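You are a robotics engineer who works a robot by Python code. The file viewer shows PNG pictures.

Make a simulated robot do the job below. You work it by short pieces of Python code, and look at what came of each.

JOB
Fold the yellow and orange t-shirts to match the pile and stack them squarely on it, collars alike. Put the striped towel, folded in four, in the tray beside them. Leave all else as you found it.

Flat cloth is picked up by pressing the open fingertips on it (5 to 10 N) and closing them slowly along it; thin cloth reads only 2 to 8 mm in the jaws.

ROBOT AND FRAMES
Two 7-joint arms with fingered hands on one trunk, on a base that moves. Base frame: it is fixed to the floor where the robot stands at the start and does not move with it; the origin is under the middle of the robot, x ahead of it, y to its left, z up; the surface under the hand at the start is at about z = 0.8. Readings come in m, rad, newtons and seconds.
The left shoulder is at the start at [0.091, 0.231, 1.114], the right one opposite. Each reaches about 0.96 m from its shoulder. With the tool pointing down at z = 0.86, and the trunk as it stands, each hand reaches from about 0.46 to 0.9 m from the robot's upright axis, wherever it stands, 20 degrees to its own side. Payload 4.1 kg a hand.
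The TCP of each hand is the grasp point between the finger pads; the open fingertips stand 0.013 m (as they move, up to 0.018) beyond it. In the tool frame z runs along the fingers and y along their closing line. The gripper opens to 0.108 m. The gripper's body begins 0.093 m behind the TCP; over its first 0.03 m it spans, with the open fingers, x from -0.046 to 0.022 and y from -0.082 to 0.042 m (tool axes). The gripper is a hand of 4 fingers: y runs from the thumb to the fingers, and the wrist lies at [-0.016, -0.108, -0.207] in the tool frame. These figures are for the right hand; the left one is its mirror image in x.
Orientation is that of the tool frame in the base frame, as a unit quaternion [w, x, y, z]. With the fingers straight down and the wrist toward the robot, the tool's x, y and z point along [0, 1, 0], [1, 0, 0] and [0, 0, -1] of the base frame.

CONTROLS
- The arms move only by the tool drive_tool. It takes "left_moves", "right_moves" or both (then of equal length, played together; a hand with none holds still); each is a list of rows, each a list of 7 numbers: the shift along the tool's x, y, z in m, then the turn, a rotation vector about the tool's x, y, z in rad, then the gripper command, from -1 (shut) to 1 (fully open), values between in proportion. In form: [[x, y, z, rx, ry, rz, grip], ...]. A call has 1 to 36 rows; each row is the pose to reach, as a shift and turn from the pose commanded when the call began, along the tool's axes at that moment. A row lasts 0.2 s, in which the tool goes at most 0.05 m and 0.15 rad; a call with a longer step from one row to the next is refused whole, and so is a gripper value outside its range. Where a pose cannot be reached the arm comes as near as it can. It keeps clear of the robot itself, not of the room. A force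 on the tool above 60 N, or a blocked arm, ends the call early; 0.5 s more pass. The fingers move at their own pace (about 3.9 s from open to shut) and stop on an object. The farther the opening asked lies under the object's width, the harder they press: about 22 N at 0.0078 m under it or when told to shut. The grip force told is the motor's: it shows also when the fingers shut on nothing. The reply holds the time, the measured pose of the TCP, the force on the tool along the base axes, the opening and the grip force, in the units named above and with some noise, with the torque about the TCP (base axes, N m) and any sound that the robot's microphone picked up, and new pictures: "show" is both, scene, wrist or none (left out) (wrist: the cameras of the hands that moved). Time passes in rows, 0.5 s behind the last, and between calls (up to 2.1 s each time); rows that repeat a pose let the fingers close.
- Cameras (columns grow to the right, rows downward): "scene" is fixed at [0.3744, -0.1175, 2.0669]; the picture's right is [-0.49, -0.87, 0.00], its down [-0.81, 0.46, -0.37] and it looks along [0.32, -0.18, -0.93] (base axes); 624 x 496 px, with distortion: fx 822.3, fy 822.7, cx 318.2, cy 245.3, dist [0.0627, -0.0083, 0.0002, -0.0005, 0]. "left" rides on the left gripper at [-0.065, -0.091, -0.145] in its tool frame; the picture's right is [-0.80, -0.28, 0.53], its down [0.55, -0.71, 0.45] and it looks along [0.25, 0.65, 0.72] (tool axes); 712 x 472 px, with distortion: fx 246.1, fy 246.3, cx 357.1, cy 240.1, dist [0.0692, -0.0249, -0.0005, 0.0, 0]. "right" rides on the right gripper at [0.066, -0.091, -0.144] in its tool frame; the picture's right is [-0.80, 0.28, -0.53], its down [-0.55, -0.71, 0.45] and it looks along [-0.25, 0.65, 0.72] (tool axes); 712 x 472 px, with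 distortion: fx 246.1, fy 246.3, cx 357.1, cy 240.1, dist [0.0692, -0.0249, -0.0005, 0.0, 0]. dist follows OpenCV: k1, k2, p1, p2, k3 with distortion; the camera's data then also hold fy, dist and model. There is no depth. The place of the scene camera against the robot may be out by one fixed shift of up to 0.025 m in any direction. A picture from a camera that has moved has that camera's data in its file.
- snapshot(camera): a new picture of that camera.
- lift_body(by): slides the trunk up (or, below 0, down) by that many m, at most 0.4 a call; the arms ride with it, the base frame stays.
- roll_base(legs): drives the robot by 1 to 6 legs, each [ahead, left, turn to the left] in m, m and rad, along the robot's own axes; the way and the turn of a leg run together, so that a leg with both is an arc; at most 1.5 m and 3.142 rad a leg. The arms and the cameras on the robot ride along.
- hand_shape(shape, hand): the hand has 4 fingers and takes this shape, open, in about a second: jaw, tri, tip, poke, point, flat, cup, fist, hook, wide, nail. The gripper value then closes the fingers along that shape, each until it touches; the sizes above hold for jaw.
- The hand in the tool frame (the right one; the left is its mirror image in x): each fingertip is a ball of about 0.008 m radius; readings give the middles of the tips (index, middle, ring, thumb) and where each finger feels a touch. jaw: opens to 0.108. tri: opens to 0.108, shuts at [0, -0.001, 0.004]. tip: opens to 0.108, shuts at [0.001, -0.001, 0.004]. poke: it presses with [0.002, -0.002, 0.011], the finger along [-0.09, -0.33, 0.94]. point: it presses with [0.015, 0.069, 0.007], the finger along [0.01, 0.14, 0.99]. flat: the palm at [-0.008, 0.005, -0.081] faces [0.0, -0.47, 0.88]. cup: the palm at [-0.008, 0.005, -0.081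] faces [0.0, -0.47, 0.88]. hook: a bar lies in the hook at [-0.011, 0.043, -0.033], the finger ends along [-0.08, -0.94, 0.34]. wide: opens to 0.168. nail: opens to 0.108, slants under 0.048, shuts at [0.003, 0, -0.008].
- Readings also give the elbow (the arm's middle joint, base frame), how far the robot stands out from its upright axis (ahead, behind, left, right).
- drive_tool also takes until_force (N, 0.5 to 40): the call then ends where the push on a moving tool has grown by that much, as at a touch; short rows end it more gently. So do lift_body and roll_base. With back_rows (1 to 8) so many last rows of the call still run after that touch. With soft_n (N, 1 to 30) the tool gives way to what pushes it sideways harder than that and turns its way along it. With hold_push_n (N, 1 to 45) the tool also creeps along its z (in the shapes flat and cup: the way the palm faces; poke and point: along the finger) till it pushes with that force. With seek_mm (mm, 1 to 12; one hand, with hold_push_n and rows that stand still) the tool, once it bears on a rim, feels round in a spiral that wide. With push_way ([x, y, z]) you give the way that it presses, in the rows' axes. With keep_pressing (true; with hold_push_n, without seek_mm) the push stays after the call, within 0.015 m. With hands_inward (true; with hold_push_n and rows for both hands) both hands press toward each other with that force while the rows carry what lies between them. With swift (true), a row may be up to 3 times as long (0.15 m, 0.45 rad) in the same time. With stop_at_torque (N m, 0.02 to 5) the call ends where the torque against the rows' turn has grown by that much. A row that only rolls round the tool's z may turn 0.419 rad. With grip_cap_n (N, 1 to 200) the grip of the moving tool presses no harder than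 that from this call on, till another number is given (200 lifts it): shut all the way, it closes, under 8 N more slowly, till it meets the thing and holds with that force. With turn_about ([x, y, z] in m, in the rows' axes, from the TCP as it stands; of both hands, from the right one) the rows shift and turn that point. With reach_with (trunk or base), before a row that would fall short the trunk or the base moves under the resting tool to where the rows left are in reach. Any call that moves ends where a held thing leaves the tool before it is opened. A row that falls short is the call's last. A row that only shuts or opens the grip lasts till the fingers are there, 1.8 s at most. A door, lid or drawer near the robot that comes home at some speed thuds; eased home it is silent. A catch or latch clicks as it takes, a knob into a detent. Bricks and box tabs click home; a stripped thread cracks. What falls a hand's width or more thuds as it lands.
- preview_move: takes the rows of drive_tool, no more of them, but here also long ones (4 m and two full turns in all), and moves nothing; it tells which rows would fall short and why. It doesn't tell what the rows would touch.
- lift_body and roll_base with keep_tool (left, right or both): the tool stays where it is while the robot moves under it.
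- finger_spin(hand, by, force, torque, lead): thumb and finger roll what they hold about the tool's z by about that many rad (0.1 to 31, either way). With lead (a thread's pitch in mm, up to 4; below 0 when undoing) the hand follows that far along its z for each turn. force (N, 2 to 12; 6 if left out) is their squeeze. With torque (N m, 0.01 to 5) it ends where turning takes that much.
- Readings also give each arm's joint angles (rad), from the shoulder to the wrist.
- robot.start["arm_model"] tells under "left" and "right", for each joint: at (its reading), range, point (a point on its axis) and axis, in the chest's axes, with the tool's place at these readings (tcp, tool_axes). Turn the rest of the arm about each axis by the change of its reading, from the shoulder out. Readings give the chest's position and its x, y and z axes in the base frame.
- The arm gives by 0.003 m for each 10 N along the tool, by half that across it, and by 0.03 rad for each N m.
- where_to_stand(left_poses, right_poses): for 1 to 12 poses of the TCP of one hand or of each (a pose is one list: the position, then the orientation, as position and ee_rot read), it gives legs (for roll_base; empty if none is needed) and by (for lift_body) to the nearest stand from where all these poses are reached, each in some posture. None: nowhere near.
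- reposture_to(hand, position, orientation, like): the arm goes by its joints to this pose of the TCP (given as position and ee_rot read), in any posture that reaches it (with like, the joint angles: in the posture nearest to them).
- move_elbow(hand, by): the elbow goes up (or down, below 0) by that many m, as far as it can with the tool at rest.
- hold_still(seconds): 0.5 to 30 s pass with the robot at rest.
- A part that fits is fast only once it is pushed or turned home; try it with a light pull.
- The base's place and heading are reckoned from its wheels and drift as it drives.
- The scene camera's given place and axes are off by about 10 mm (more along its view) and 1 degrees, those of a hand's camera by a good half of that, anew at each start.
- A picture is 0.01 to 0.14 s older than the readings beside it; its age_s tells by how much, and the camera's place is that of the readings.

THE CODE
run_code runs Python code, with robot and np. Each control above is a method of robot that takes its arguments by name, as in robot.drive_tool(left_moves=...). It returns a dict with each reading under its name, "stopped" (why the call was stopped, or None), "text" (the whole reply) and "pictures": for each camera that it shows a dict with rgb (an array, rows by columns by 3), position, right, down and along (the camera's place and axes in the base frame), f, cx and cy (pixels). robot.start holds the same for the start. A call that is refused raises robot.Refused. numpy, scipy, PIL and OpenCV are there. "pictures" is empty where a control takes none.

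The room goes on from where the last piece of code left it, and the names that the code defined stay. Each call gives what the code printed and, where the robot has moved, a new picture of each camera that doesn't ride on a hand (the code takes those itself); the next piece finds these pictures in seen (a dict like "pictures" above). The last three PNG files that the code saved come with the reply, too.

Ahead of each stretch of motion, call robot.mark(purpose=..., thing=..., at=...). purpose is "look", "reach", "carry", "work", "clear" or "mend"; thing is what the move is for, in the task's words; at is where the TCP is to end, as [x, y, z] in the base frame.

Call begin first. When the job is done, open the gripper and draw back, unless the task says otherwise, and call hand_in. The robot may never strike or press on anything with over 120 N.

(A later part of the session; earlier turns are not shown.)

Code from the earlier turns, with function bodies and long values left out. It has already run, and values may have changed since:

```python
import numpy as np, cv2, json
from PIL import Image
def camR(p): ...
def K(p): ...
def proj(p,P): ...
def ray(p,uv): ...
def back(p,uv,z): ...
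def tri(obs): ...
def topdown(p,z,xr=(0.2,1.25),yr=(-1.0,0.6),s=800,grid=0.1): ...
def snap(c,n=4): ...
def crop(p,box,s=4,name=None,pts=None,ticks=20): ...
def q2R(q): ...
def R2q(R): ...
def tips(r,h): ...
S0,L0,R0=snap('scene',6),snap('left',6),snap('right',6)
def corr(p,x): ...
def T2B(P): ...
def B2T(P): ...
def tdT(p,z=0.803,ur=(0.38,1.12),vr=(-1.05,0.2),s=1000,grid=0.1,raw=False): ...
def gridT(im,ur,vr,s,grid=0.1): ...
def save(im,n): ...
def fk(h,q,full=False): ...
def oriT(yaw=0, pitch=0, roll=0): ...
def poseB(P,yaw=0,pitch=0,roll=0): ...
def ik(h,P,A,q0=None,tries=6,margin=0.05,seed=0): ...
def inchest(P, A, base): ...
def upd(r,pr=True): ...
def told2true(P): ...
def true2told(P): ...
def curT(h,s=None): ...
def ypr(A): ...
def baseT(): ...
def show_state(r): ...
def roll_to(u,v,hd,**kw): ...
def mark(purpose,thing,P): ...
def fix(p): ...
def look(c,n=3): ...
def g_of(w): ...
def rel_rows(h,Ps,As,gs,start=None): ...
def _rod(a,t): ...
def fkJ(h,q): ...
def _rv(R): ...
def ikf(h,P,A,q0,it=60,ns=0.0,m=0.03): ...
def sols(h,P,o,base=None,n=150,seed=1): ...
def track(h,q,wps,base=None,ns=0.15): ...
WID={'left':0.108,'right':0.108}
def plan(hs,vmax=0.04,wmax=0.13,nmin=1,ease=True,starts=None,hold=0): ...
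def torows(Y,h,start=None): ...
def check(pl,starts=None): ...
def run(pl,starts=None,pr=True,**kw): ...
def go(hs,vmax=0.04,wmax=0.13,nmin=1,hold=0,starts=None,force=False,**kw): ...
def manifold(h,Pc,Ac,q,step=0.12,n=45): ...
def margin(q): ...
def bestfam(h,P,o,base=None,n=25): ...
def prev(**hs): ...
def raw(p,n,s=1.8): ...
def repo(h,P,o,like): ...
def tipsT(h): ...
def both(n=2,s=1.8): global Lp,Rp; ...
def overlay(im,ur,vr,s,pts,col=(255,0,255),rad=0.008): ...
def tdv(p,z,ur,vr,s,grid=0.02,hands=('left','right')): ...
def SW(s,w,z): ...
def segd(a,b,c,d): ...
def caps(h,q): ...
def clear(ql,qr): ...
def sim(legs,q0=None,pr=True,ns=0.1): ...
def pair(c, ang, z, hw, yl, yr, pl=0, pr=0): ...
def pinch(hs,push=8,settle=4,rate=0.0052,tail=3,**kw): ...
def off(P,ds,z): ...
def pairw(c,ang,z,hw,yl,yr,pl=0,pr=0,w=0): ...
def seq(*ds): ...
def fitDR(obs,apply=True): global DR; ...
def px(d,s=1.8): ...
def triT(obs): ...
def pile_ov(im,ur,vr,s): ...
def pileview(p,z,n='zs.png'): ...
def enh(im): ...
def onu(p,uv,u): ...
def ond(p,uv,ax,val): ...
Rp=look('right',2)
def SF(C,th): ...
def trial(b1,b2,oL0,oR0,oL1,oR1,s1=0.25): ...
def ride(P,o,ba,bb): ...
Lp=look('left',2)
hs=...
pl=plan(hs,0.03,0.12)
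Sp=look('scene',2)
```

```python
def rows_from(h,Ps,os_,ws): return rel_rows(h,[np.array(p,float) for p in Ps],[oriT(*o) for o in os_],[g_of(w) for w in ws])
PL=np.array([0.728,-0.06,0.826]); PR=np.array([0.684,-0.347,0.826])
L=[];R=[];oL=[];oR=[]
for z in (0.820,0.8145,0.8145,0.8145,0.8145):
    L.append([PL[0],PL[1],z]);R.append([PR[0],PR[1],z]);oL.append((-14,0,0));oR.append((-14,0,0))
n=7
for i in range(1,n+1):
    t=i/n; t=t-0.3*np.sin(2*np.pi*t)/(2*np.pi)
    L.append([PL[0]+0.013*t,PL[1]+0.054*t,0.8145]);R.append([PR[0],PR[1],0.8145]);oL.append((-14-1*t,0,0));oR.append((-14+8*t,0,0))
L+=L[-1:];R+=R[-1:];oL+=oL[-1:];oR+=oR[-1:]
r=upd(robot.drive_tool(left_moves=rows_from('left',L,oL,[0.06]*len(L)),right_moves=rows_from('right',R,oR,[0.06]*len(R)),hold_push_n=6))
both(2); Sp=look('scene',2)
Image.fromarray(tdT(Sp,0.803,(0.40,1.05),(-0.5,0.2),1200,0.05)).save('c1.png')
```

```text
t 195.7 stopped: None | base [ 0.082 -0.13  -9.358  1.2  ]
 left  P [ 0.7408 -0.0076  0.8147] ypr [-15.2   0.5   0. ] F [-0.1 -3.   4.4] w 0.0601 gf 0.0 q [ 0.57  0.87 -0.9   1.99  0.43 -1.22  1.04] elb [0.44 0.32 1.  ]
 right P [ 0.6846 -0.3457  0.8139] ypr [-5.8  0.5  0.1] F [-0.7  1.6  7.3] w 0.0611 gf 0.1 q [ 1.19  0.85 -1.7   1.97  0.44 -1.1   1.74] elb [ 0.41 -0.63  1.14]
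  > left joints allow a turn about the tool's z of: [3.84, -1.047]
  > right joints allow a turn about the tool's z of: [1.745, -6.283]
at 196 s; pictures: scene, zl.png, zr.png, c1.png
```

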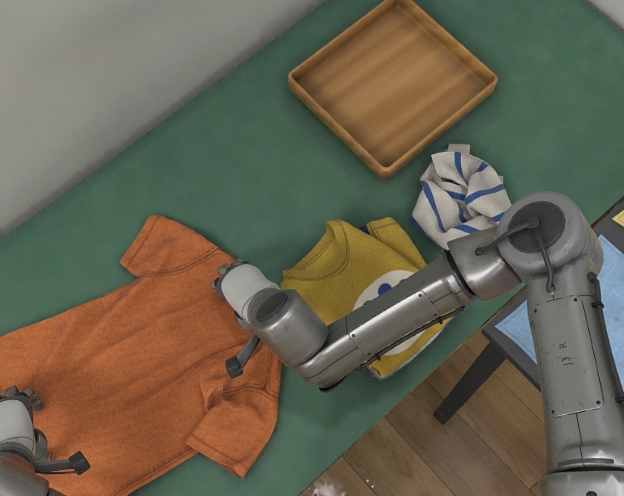

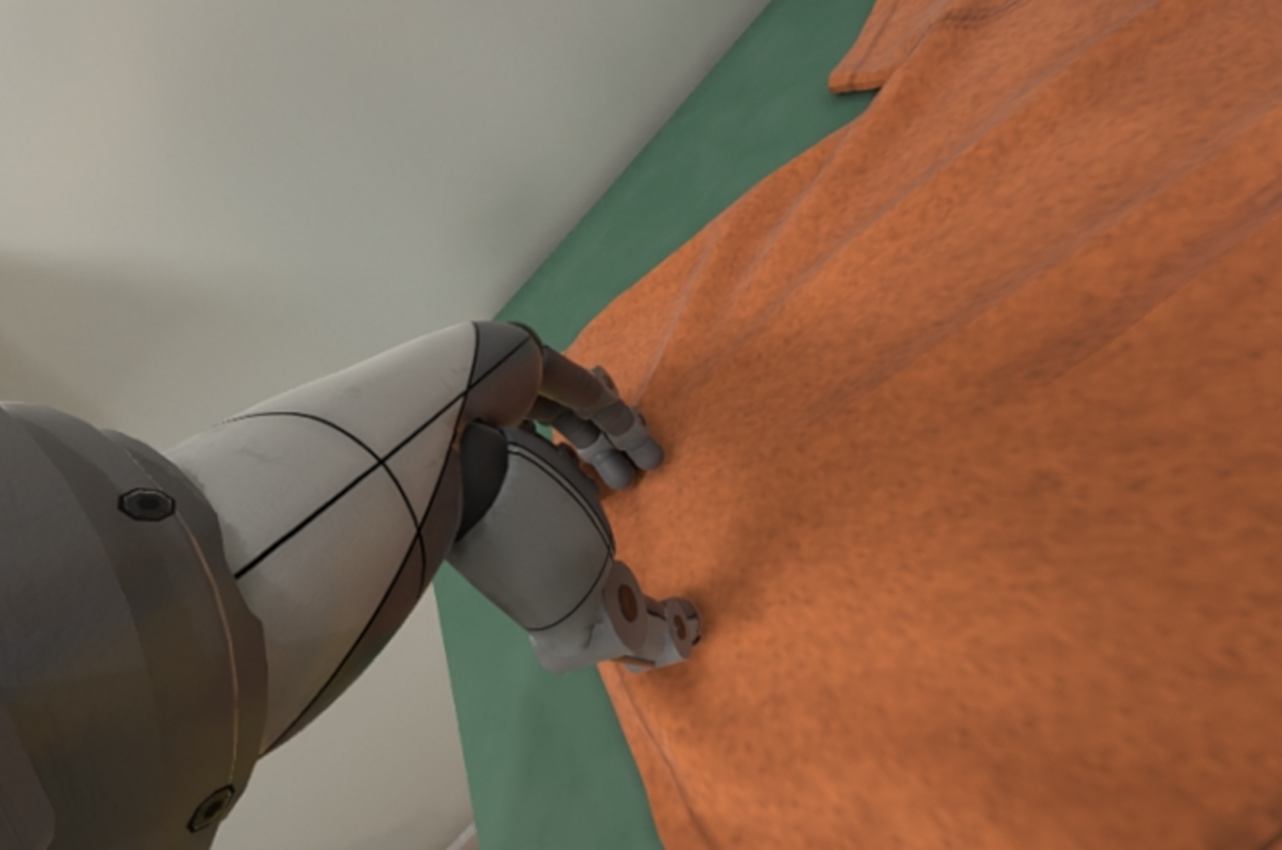

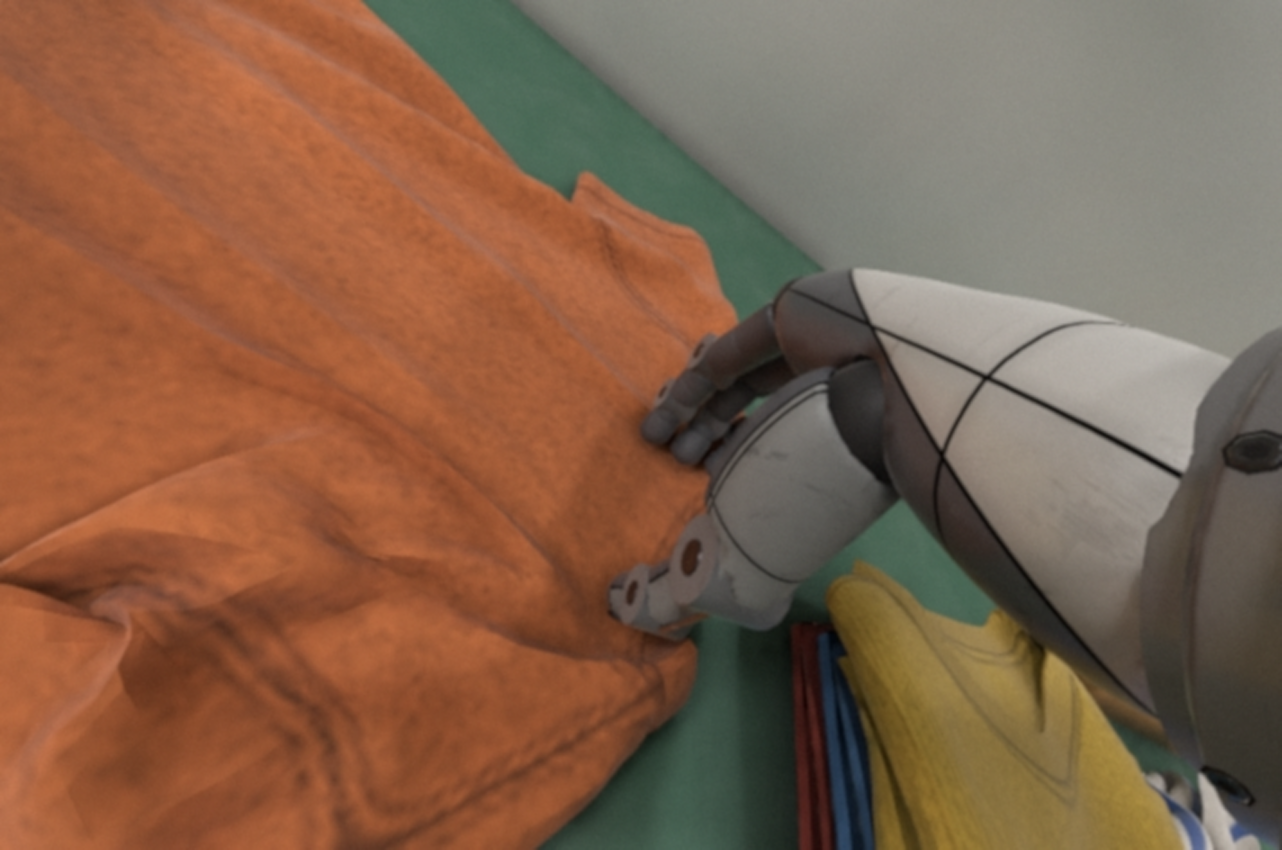

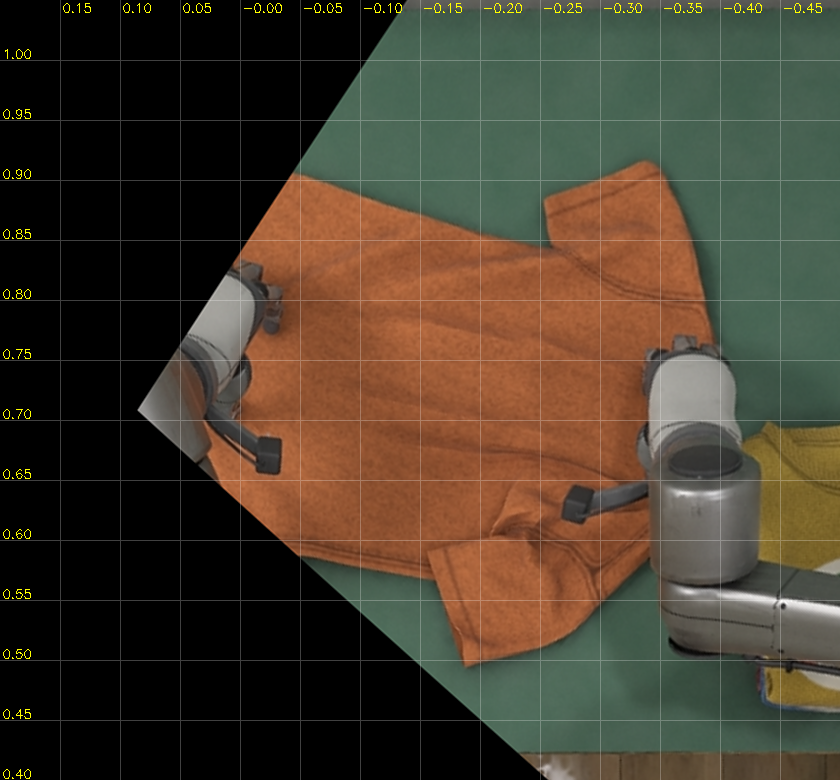

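```python
hs={'left':[((0.738,-0.012,0.835),(-15,0,0),0.06),((0.69,-0.05,0.90),(-25,0,0),0.05),((0.60,-0.10,0.93),(-45,0,0),0.04)],
    'right':[((0.685,-0.346,0.835),(-6,0,0),0.06),((0.74,-0.35,0.90),(0,0,0),0.05),((0.83,-0.36,0.93),(5,3,0),0.036)]}
pl=plan(hs,0.035,0.12)
q=sim([(baseT(),{h:(pl[h][k,:3],pl[h][k,3:6]) for h in pl}) for k in (4,-1)])
assert check(pl)
mark('reach','orange t-shirt',(0.89,-0.31,0.814))
r=run(pl); both(2); Sp=look('scene',3)
Image.fromarray(tdT(Sp,0.803,(0.40,1.05),(-0.5,0.2),1200,0.05)).save('c1.png')
```

```text
l err 0.000 m 0.18 [ 0.7  0.9 -0.9  2.3  0.7 -1.4  1. ] ez 1.05 | r err 0.000 m 0.77 [ 1.4  0.8 -1.6  1.7  0.8 -0.9  1.3] ez 1.21 | clr 0.173
 l err 0.000 m 0.08 [ 0.8  0.9 -1.   2.4  0.7 -1.3  0.9] ez 1.06 | r err 0.000 m 0.94 [ 1.4  0.8 -1.6  1.6  0.9 -0.8  1.2] ez 1.20 | clr 0.178
preview 7 rows: ['every row is in reach']
t 198.4 stopped: None | base [ 0.082 -0.13  -9.358  1.199]
 left  P [ 0.6005 -0.0999  0.9274] ypr [-45.1  -0.3  -0.2] F [-1.   0.9 -0.6] w 0.0416 gf 0.0 q [ 0.73  0.92 -0.92  2.45  0.69 -1.38  0.87] elb [0.47 0.32 1.04]
 right P [ 0.8303 -0.3614  0.9265] ypr [ 4.8  2.7 -0.2] F [ 0.4 -0.3  1.7] w 0.0386 gf 0.0 q [ 1.44  0.81 -1.64  1.61  0.87 -0.81  1.25] elb [ 0.45 -0.59  1.22]
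  > left joints allow a turn about the tool's z of: [4.189, -1.745]
  > right joints allow a turn about the tool's z of: [2.094, -0.524]
at 198 s; pictures: scene, zl.png, zr.png, c1.png
```

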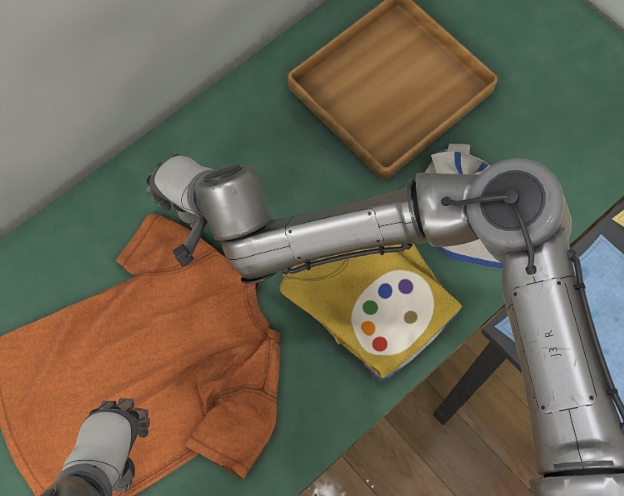

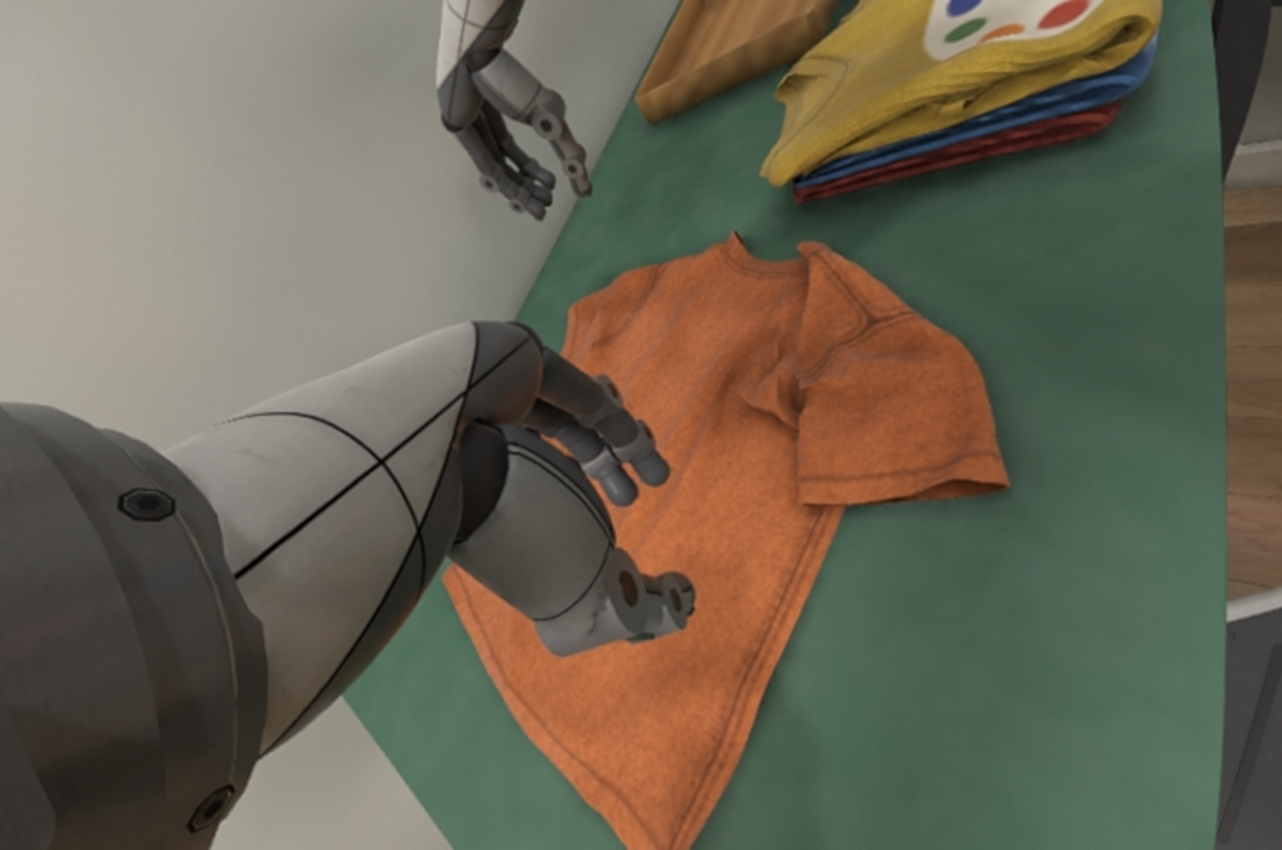

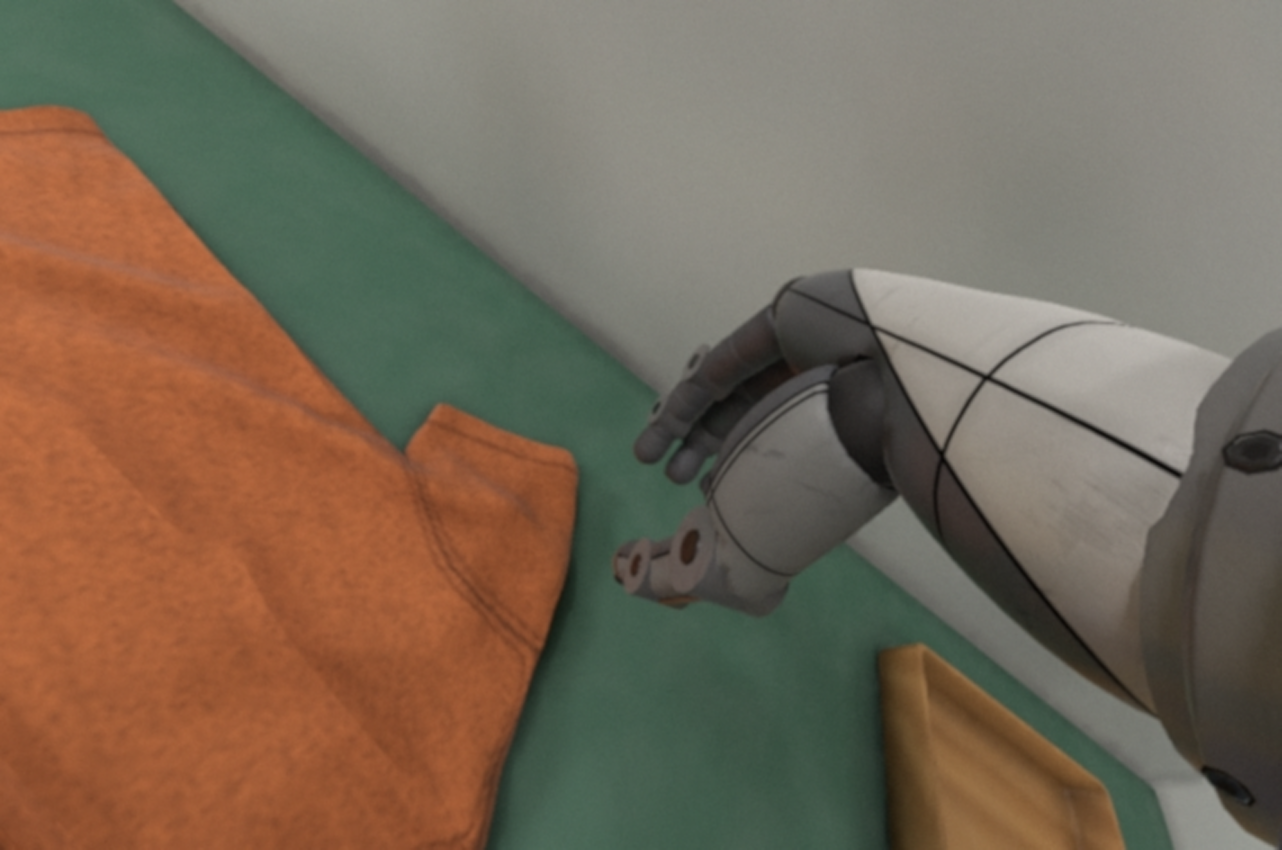

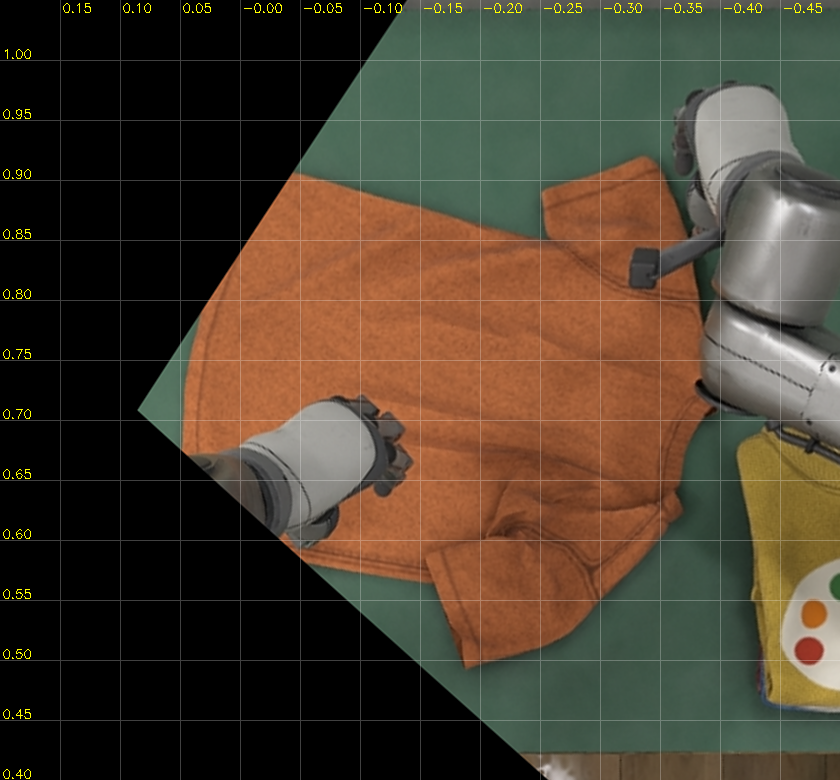

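```python
hs={'left':[((0.555,-0.17,0.89),(-72,0,0),0.034),((0.529,-0.211,0.832),(-85,0,0),0.03)],
    'right':[((0.866,-0.318,0.88),(15,1,0),0.028),((0.879,-0.299,0.830),(19,0,0),0.024)]}
pl=plan(hs,0.03,0.12)
q=sim([(baseT(),{h:(pl[h][k,:3],pl[h][k,3:6]) for h in pl}) for k in (4,-1)]+[(baseT(),{'left':((0.477,-0.214,0.814),(-63,0,0))})])
prev(left=[((0.555,-0.17,0.89),(-72,0,0)),((0.529,-0.211,0.832),(-85,0,0)),((0.477,-0.214,0.814),(-63,0,0))])
assert check(pl)
r=run(pl); both(2)
```

```text
l err 0.000 m 0.17 [ 0.8  0.8 -1.1  2.3  0.8 -1.1  0.5] ez 1.04 | r err 0.000 m 0.94 [ 1.4  0.6 -1.6  1.3  1.1 -0.6  0.9] ez 1.18 | clr 0.143
 l err 0.000 m 0.28 [ 0.8  0.7 -1.2  2.2  0.8 -1.   0.3] ez 1.01 | r err 0.000 m 0.88 [ 1.3  0.5 -1.6  1.1  1.2 -0.6  0.7] ez 1.14 | clr 0.153
 l err 0.000 m 0.17 [ 0.6  0.6 -1.3  2.3  0.3 -1.3  0.7] ez 0.94 | clr 0.197
['every row is in reach']
preview 8 rows: ['every row is in reach']
t 201.1 stopped: None | base [ 0.082 -0.13  -9.358  1.2  ]
 left  P [ 0.5298 -0.2111  0.8315] ypr [-84.7  -0.2   0. ] F [0.  1.7 0.5] w 0.032 gf 0.1 q [ 0.77  0.7  -1.18  2.26  0.8  -1.09  0.3 ] elb [0.49 0.24 1.  ]
 right P [ 0.8792 -0.2984  0.8296] ypr [19.   0.1 -0.2] F [-0.9  0.9  0.7] w 0.0218 gf 0.2 q [ 1.38  0.5  -1.7   1.18  1.13 -0.56  0.8 ] elb [ 0.49 -0.5   1.16]
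  > left joints allow a turn about the tool's z of: [3.84, -1.396]
  > right joints allow a turn about the tool's z of: [1.396, -0.175]
at 201 s; pictures: scene, zl.png, zr.png
```

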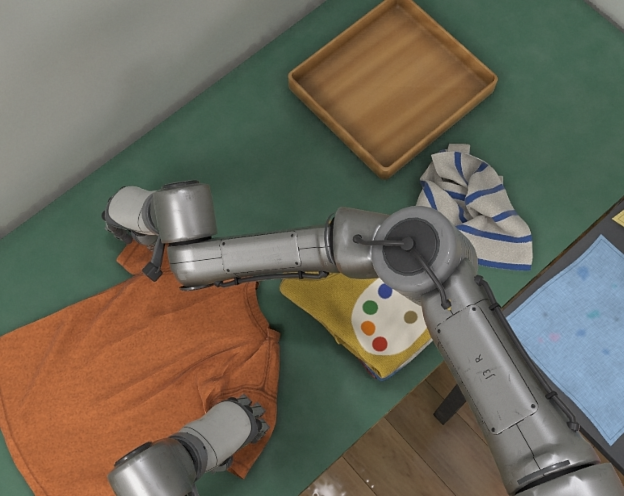

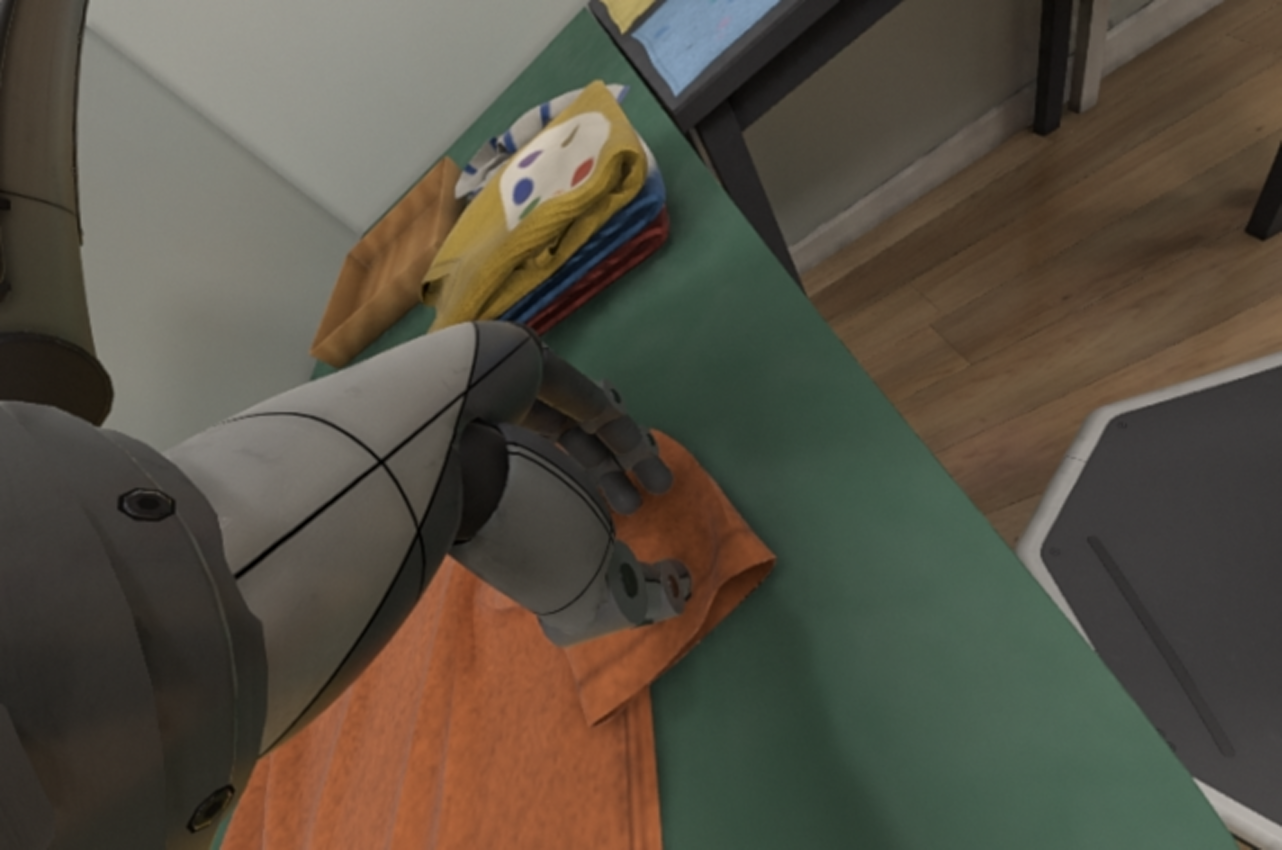

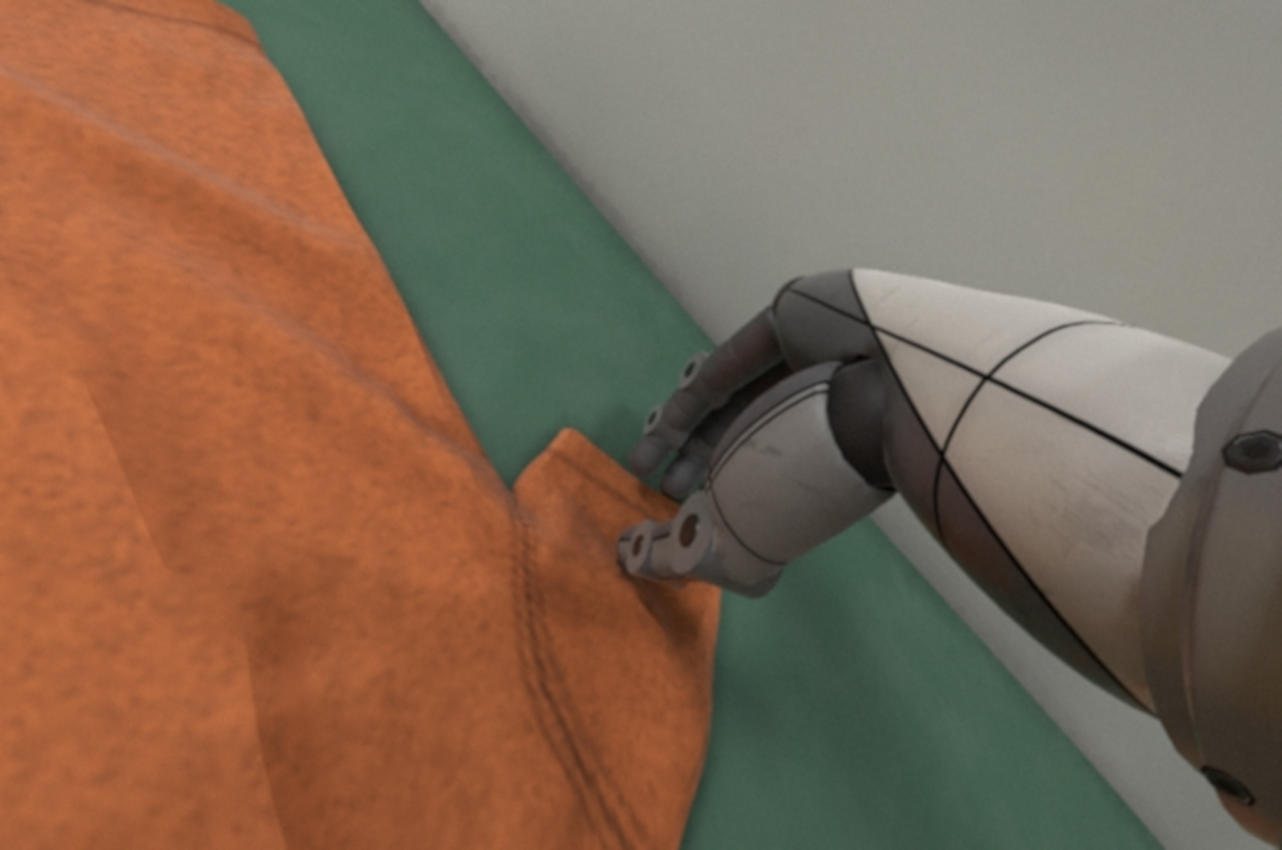

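```python
def stroke(hs,push=6,n=7,zs=None):
    """hs: hand -> (start uv, end uv, yaw0, yaw1, zc)"""
    a={}
    for h,(p0,p1,y0,y1,zc) in hs.items():
        z0=curT(h)[0][2]; P=[];o=[]
        for z in ((z0+zc)/2,zc,zc,zc,zc): P.append([p0[0],p0[1],z]); o.append((y0,0,0))
        for i in range(1,n+1):
            t=i/n; t=t-0.3*np.sin(2*np.pi*t)/(2*np.pi)
            P.append([p0[0]+(p1[0]-p0[0])*t,p0[1]+(p1[1]-p0[1])*t,zc]); o.append((y0+(y1-y0)*t,0,0))
        P+=P[-1:];o+=o[-1:]; a[h+'_moves']=rows_from(h,P,o,[WID[h]]*len(P))
    return upd(robot.drive_tool(**a,hold_push_n=push))
mark('work','orange t-shirt',(0.477,-0.214,0.814))
r=stroke({'left':((0.529,-0.211),(0.477,-0.213),-85,-63,0.8145),'right':((0.879,-0.299),(0.900,-0.285),19,19,0.8145)})
both(2); Sp=look('scene',3)
Image.fromarray(tdT(Sp,0.803,(0.40,1.05),(-0.5,0.2),1200,0.05)).save('c1.png')
```

```text
t 204.2 stopped: None | base [ 0.082 -0.13  -9.358  1.2  ]
 left  P [ 0.4782 -0.2135  0.8141] ypr [-63.    0.5   0.4] F [0.8 1.1 5.4] w 0.0257 gf 0.5 q [ 0.55  0.55 -1.23  2.35  0.3  -1.37  0.68] elb [0.43 0.22 0.92]
 right P [ 0.8999 -0.2851  0.8133] ypr [19.  -0.2  0.3] F [-1.6 -1.   5.6] w 0.0221 gf 0.6 q [ 1.37  0.39 -1.68  0.98  1.27 -0.54  0.64] elb [ 0.5  -0.46  1.14]
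  > left joints allow a turn about the tool's z of: [4.887, -1.222]
  > right joints allow a turn about the tool's z of: [1.222, 0.0]
at 204 s; pictures: scene, zl.png, zr.png, c1.png
```

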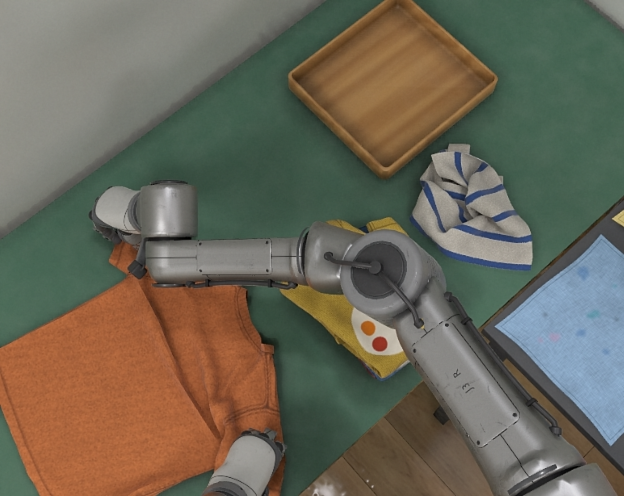

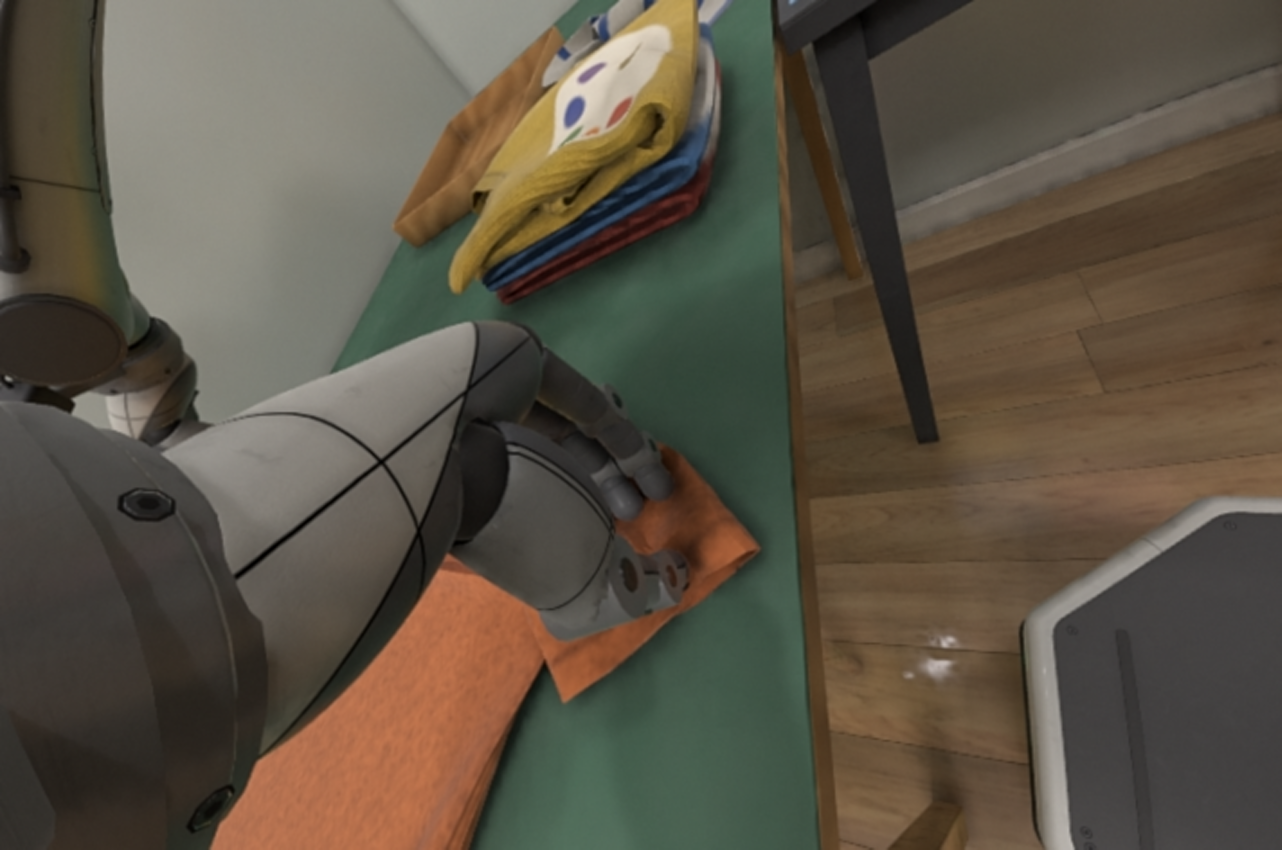

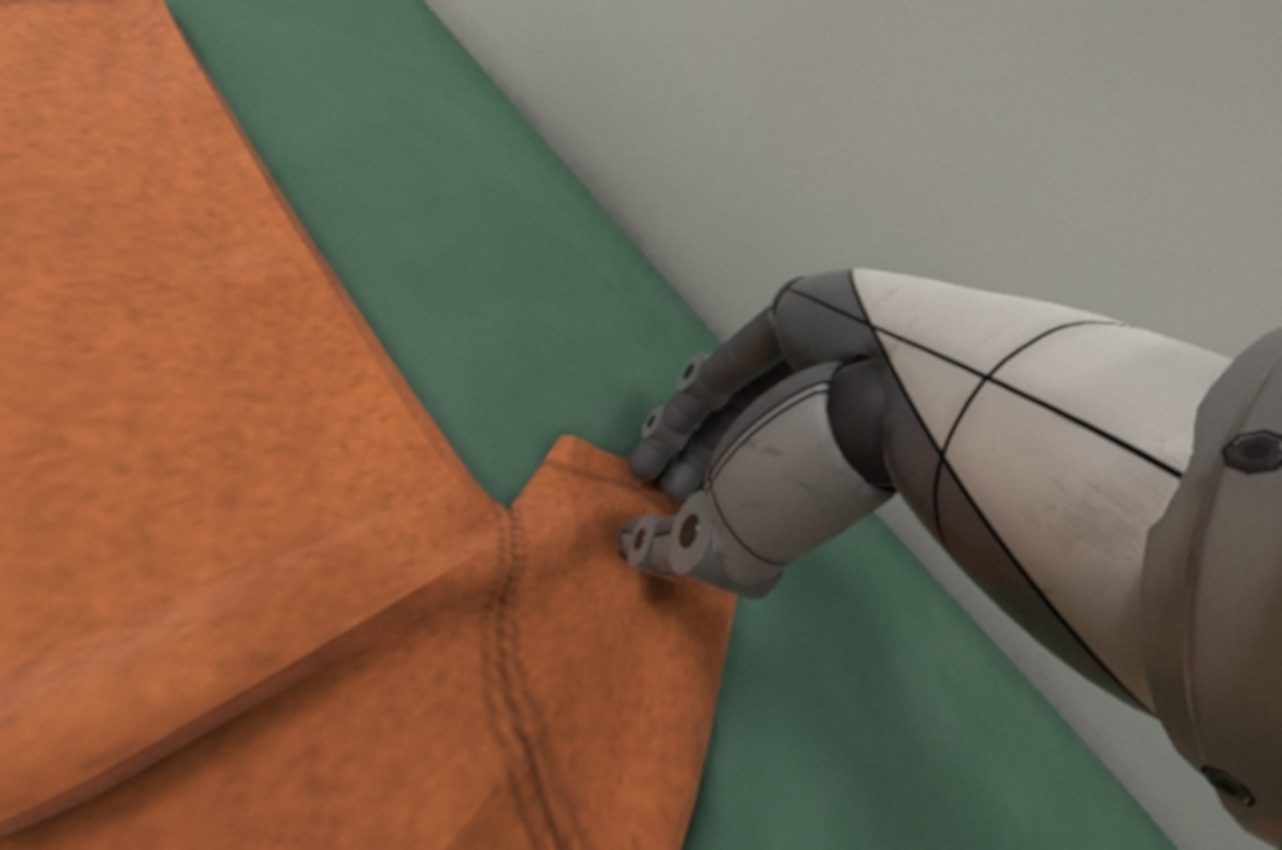

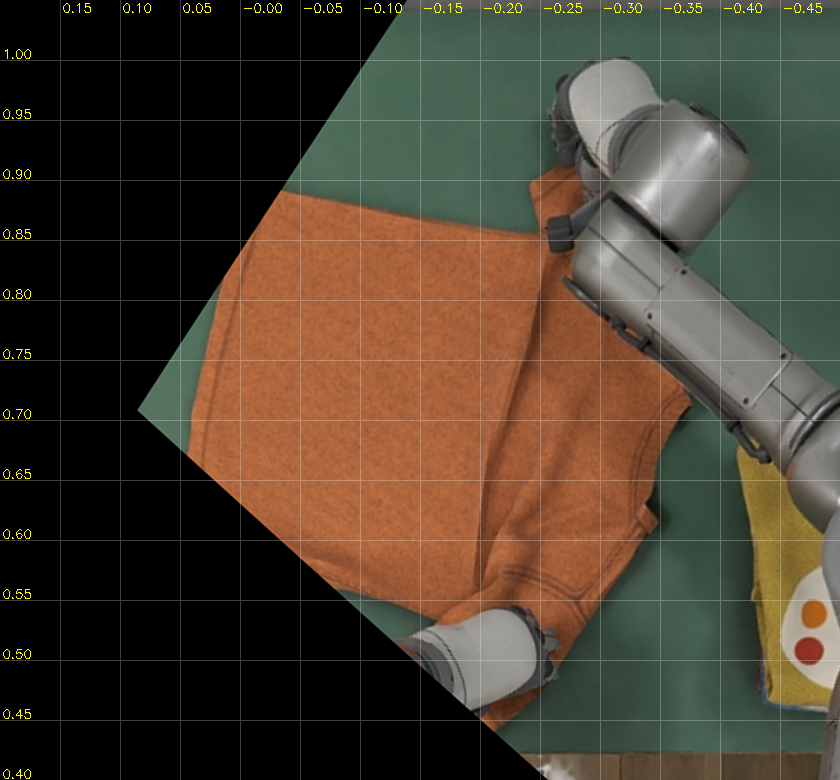

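```python
hs={'left':[((0.482,-0.212,0.84),(-63,0,0),0.03),((0.58,-0.14,0.91),(-48,0,0),0.03),((0.76,-0.03,0.92),(-22,0,0),0.028)]}
pl=plan(hs,0.04,0.12); assert check(pl)
mark('reach','orange t-shirt',(0.86,-0.04,0.814))
r=run(pl); both(2); Sp=look('scene',3)
try: S0f=fix(S0) if 'fixed' not in S0 else S0
except Exception as e: print(e); S0f=S0
Image.fromarray(np.hstack([tdT(Sp,0.803,(0.40,1.05),(-0.45,0.15),1100,0.05),tdT(S0,0.803,(0.40,1.05),(-0.45,0.15),1100,0.05)])).save('c1.png')
```

```text
preview 11 rows: ['every row is in reach']
t 207.2 stopped: None | base [ 0.082 -0.13  -9.358  1.2  ]
 left  P [ 0.7602 -0.029   0.9149] ypr [-22.3  -0.4   0. ] F [-1.4  1.9 -0.4] w 0.0281 gf 0.0 q [ 0.69  0.83 -0.7   2.04  0.66 -1.4   0.82] elb [0.47 0.3  1.02]
 right P [ 0.9005 -0.285   0.8136] ypr [19.  -0.2  0.1] F [-0.8 -2.   5.9] w 0.0208 gf 0.7 q [ 1.37  0.39 -1.68  0.98  1.27 -0.54  0.64] elb [ 0.5  -0.46  1.14]
  > left joints allow a turn about the tool's z of: [3.84, -1.92]
at 207 s; pictures: scene, zl.png, zr.png, c1.png
```

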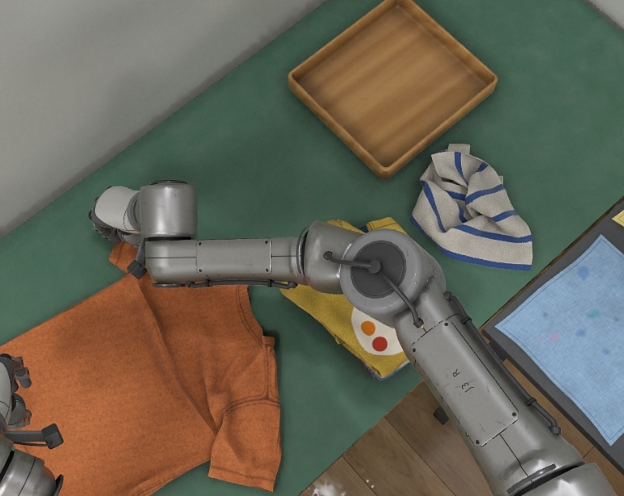

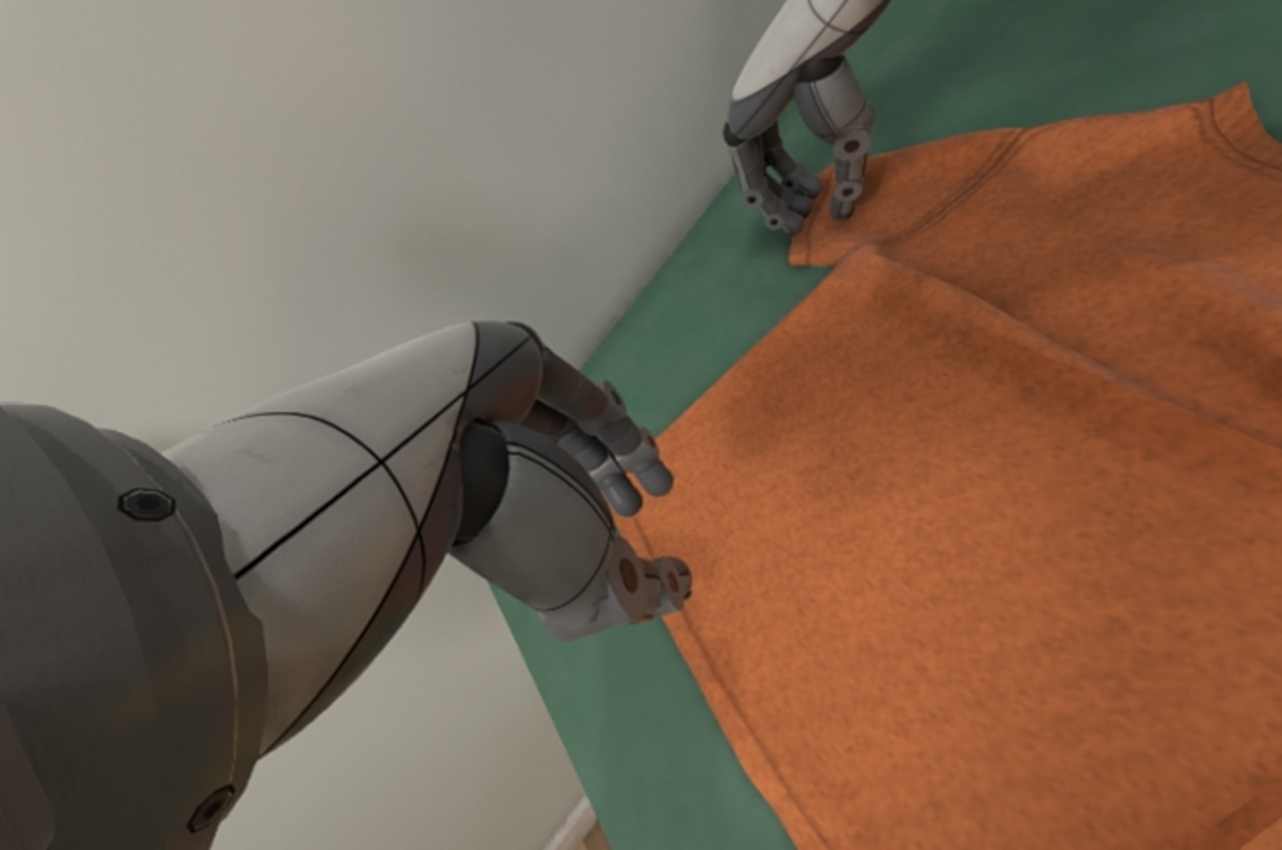

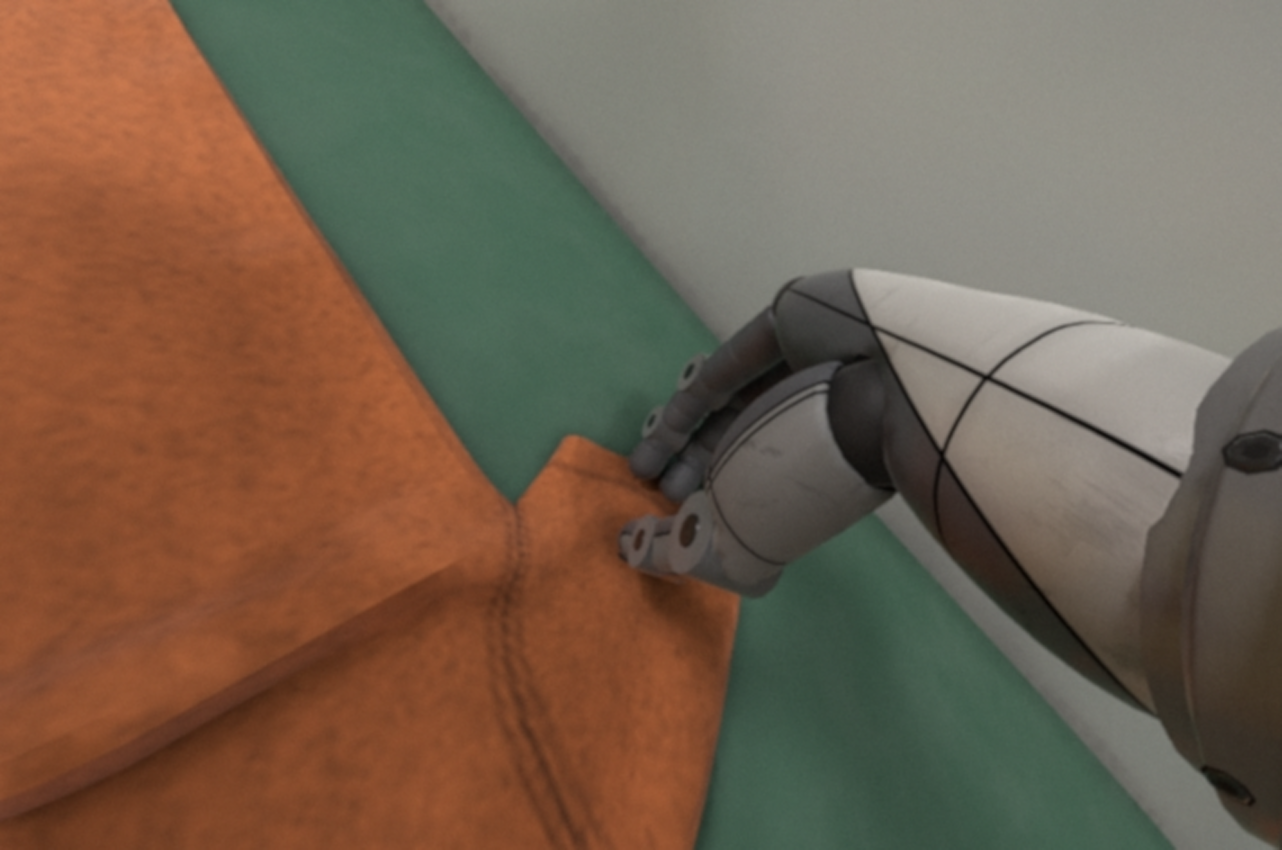

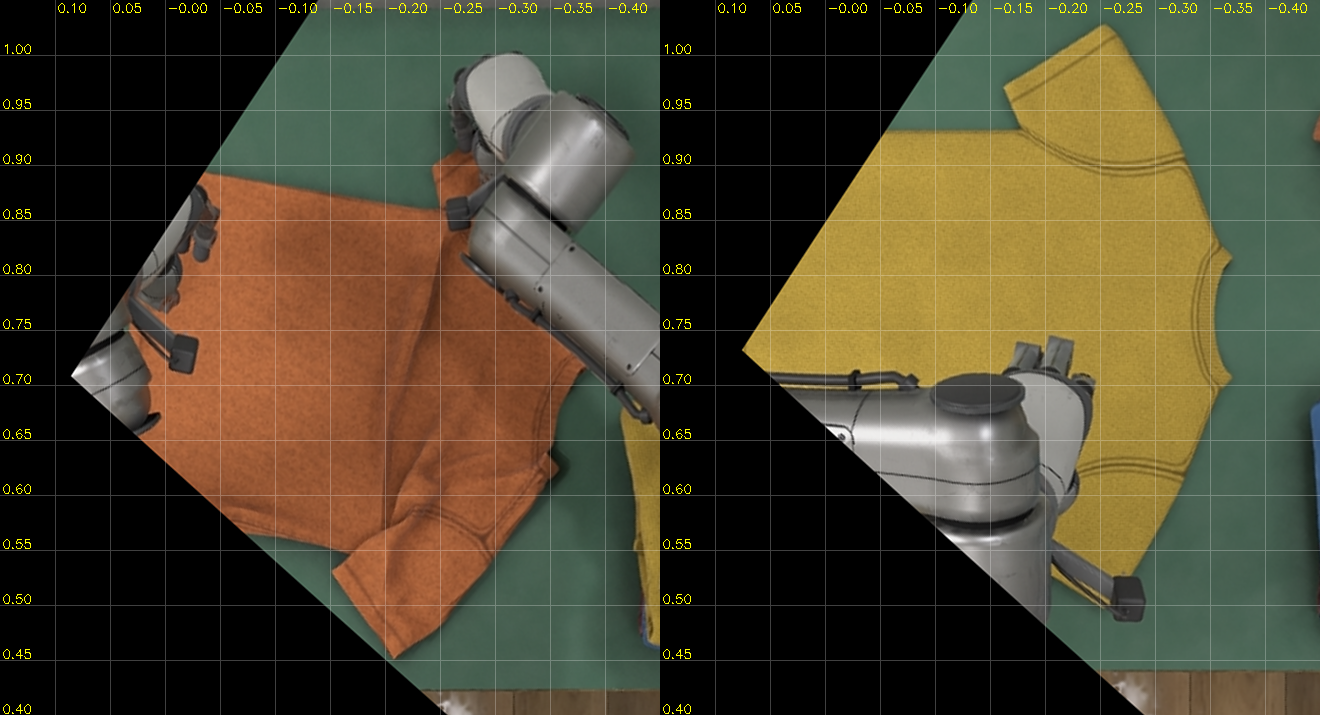

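```python
Image.fromarray(np.hstack([tdT(Lp,0.803,(0.50,1.0),(-0.45,0.15),1100,0.05),tdT(Rp,0.803,(0.50,1.0),(-0.45,0.15),1100,0.05)])).save('c2.png')
crop(Sp,(0,200,320,496),3.5,'c1.png')
```

```text
at 207 s; pictures: c2.png, c1.png
```

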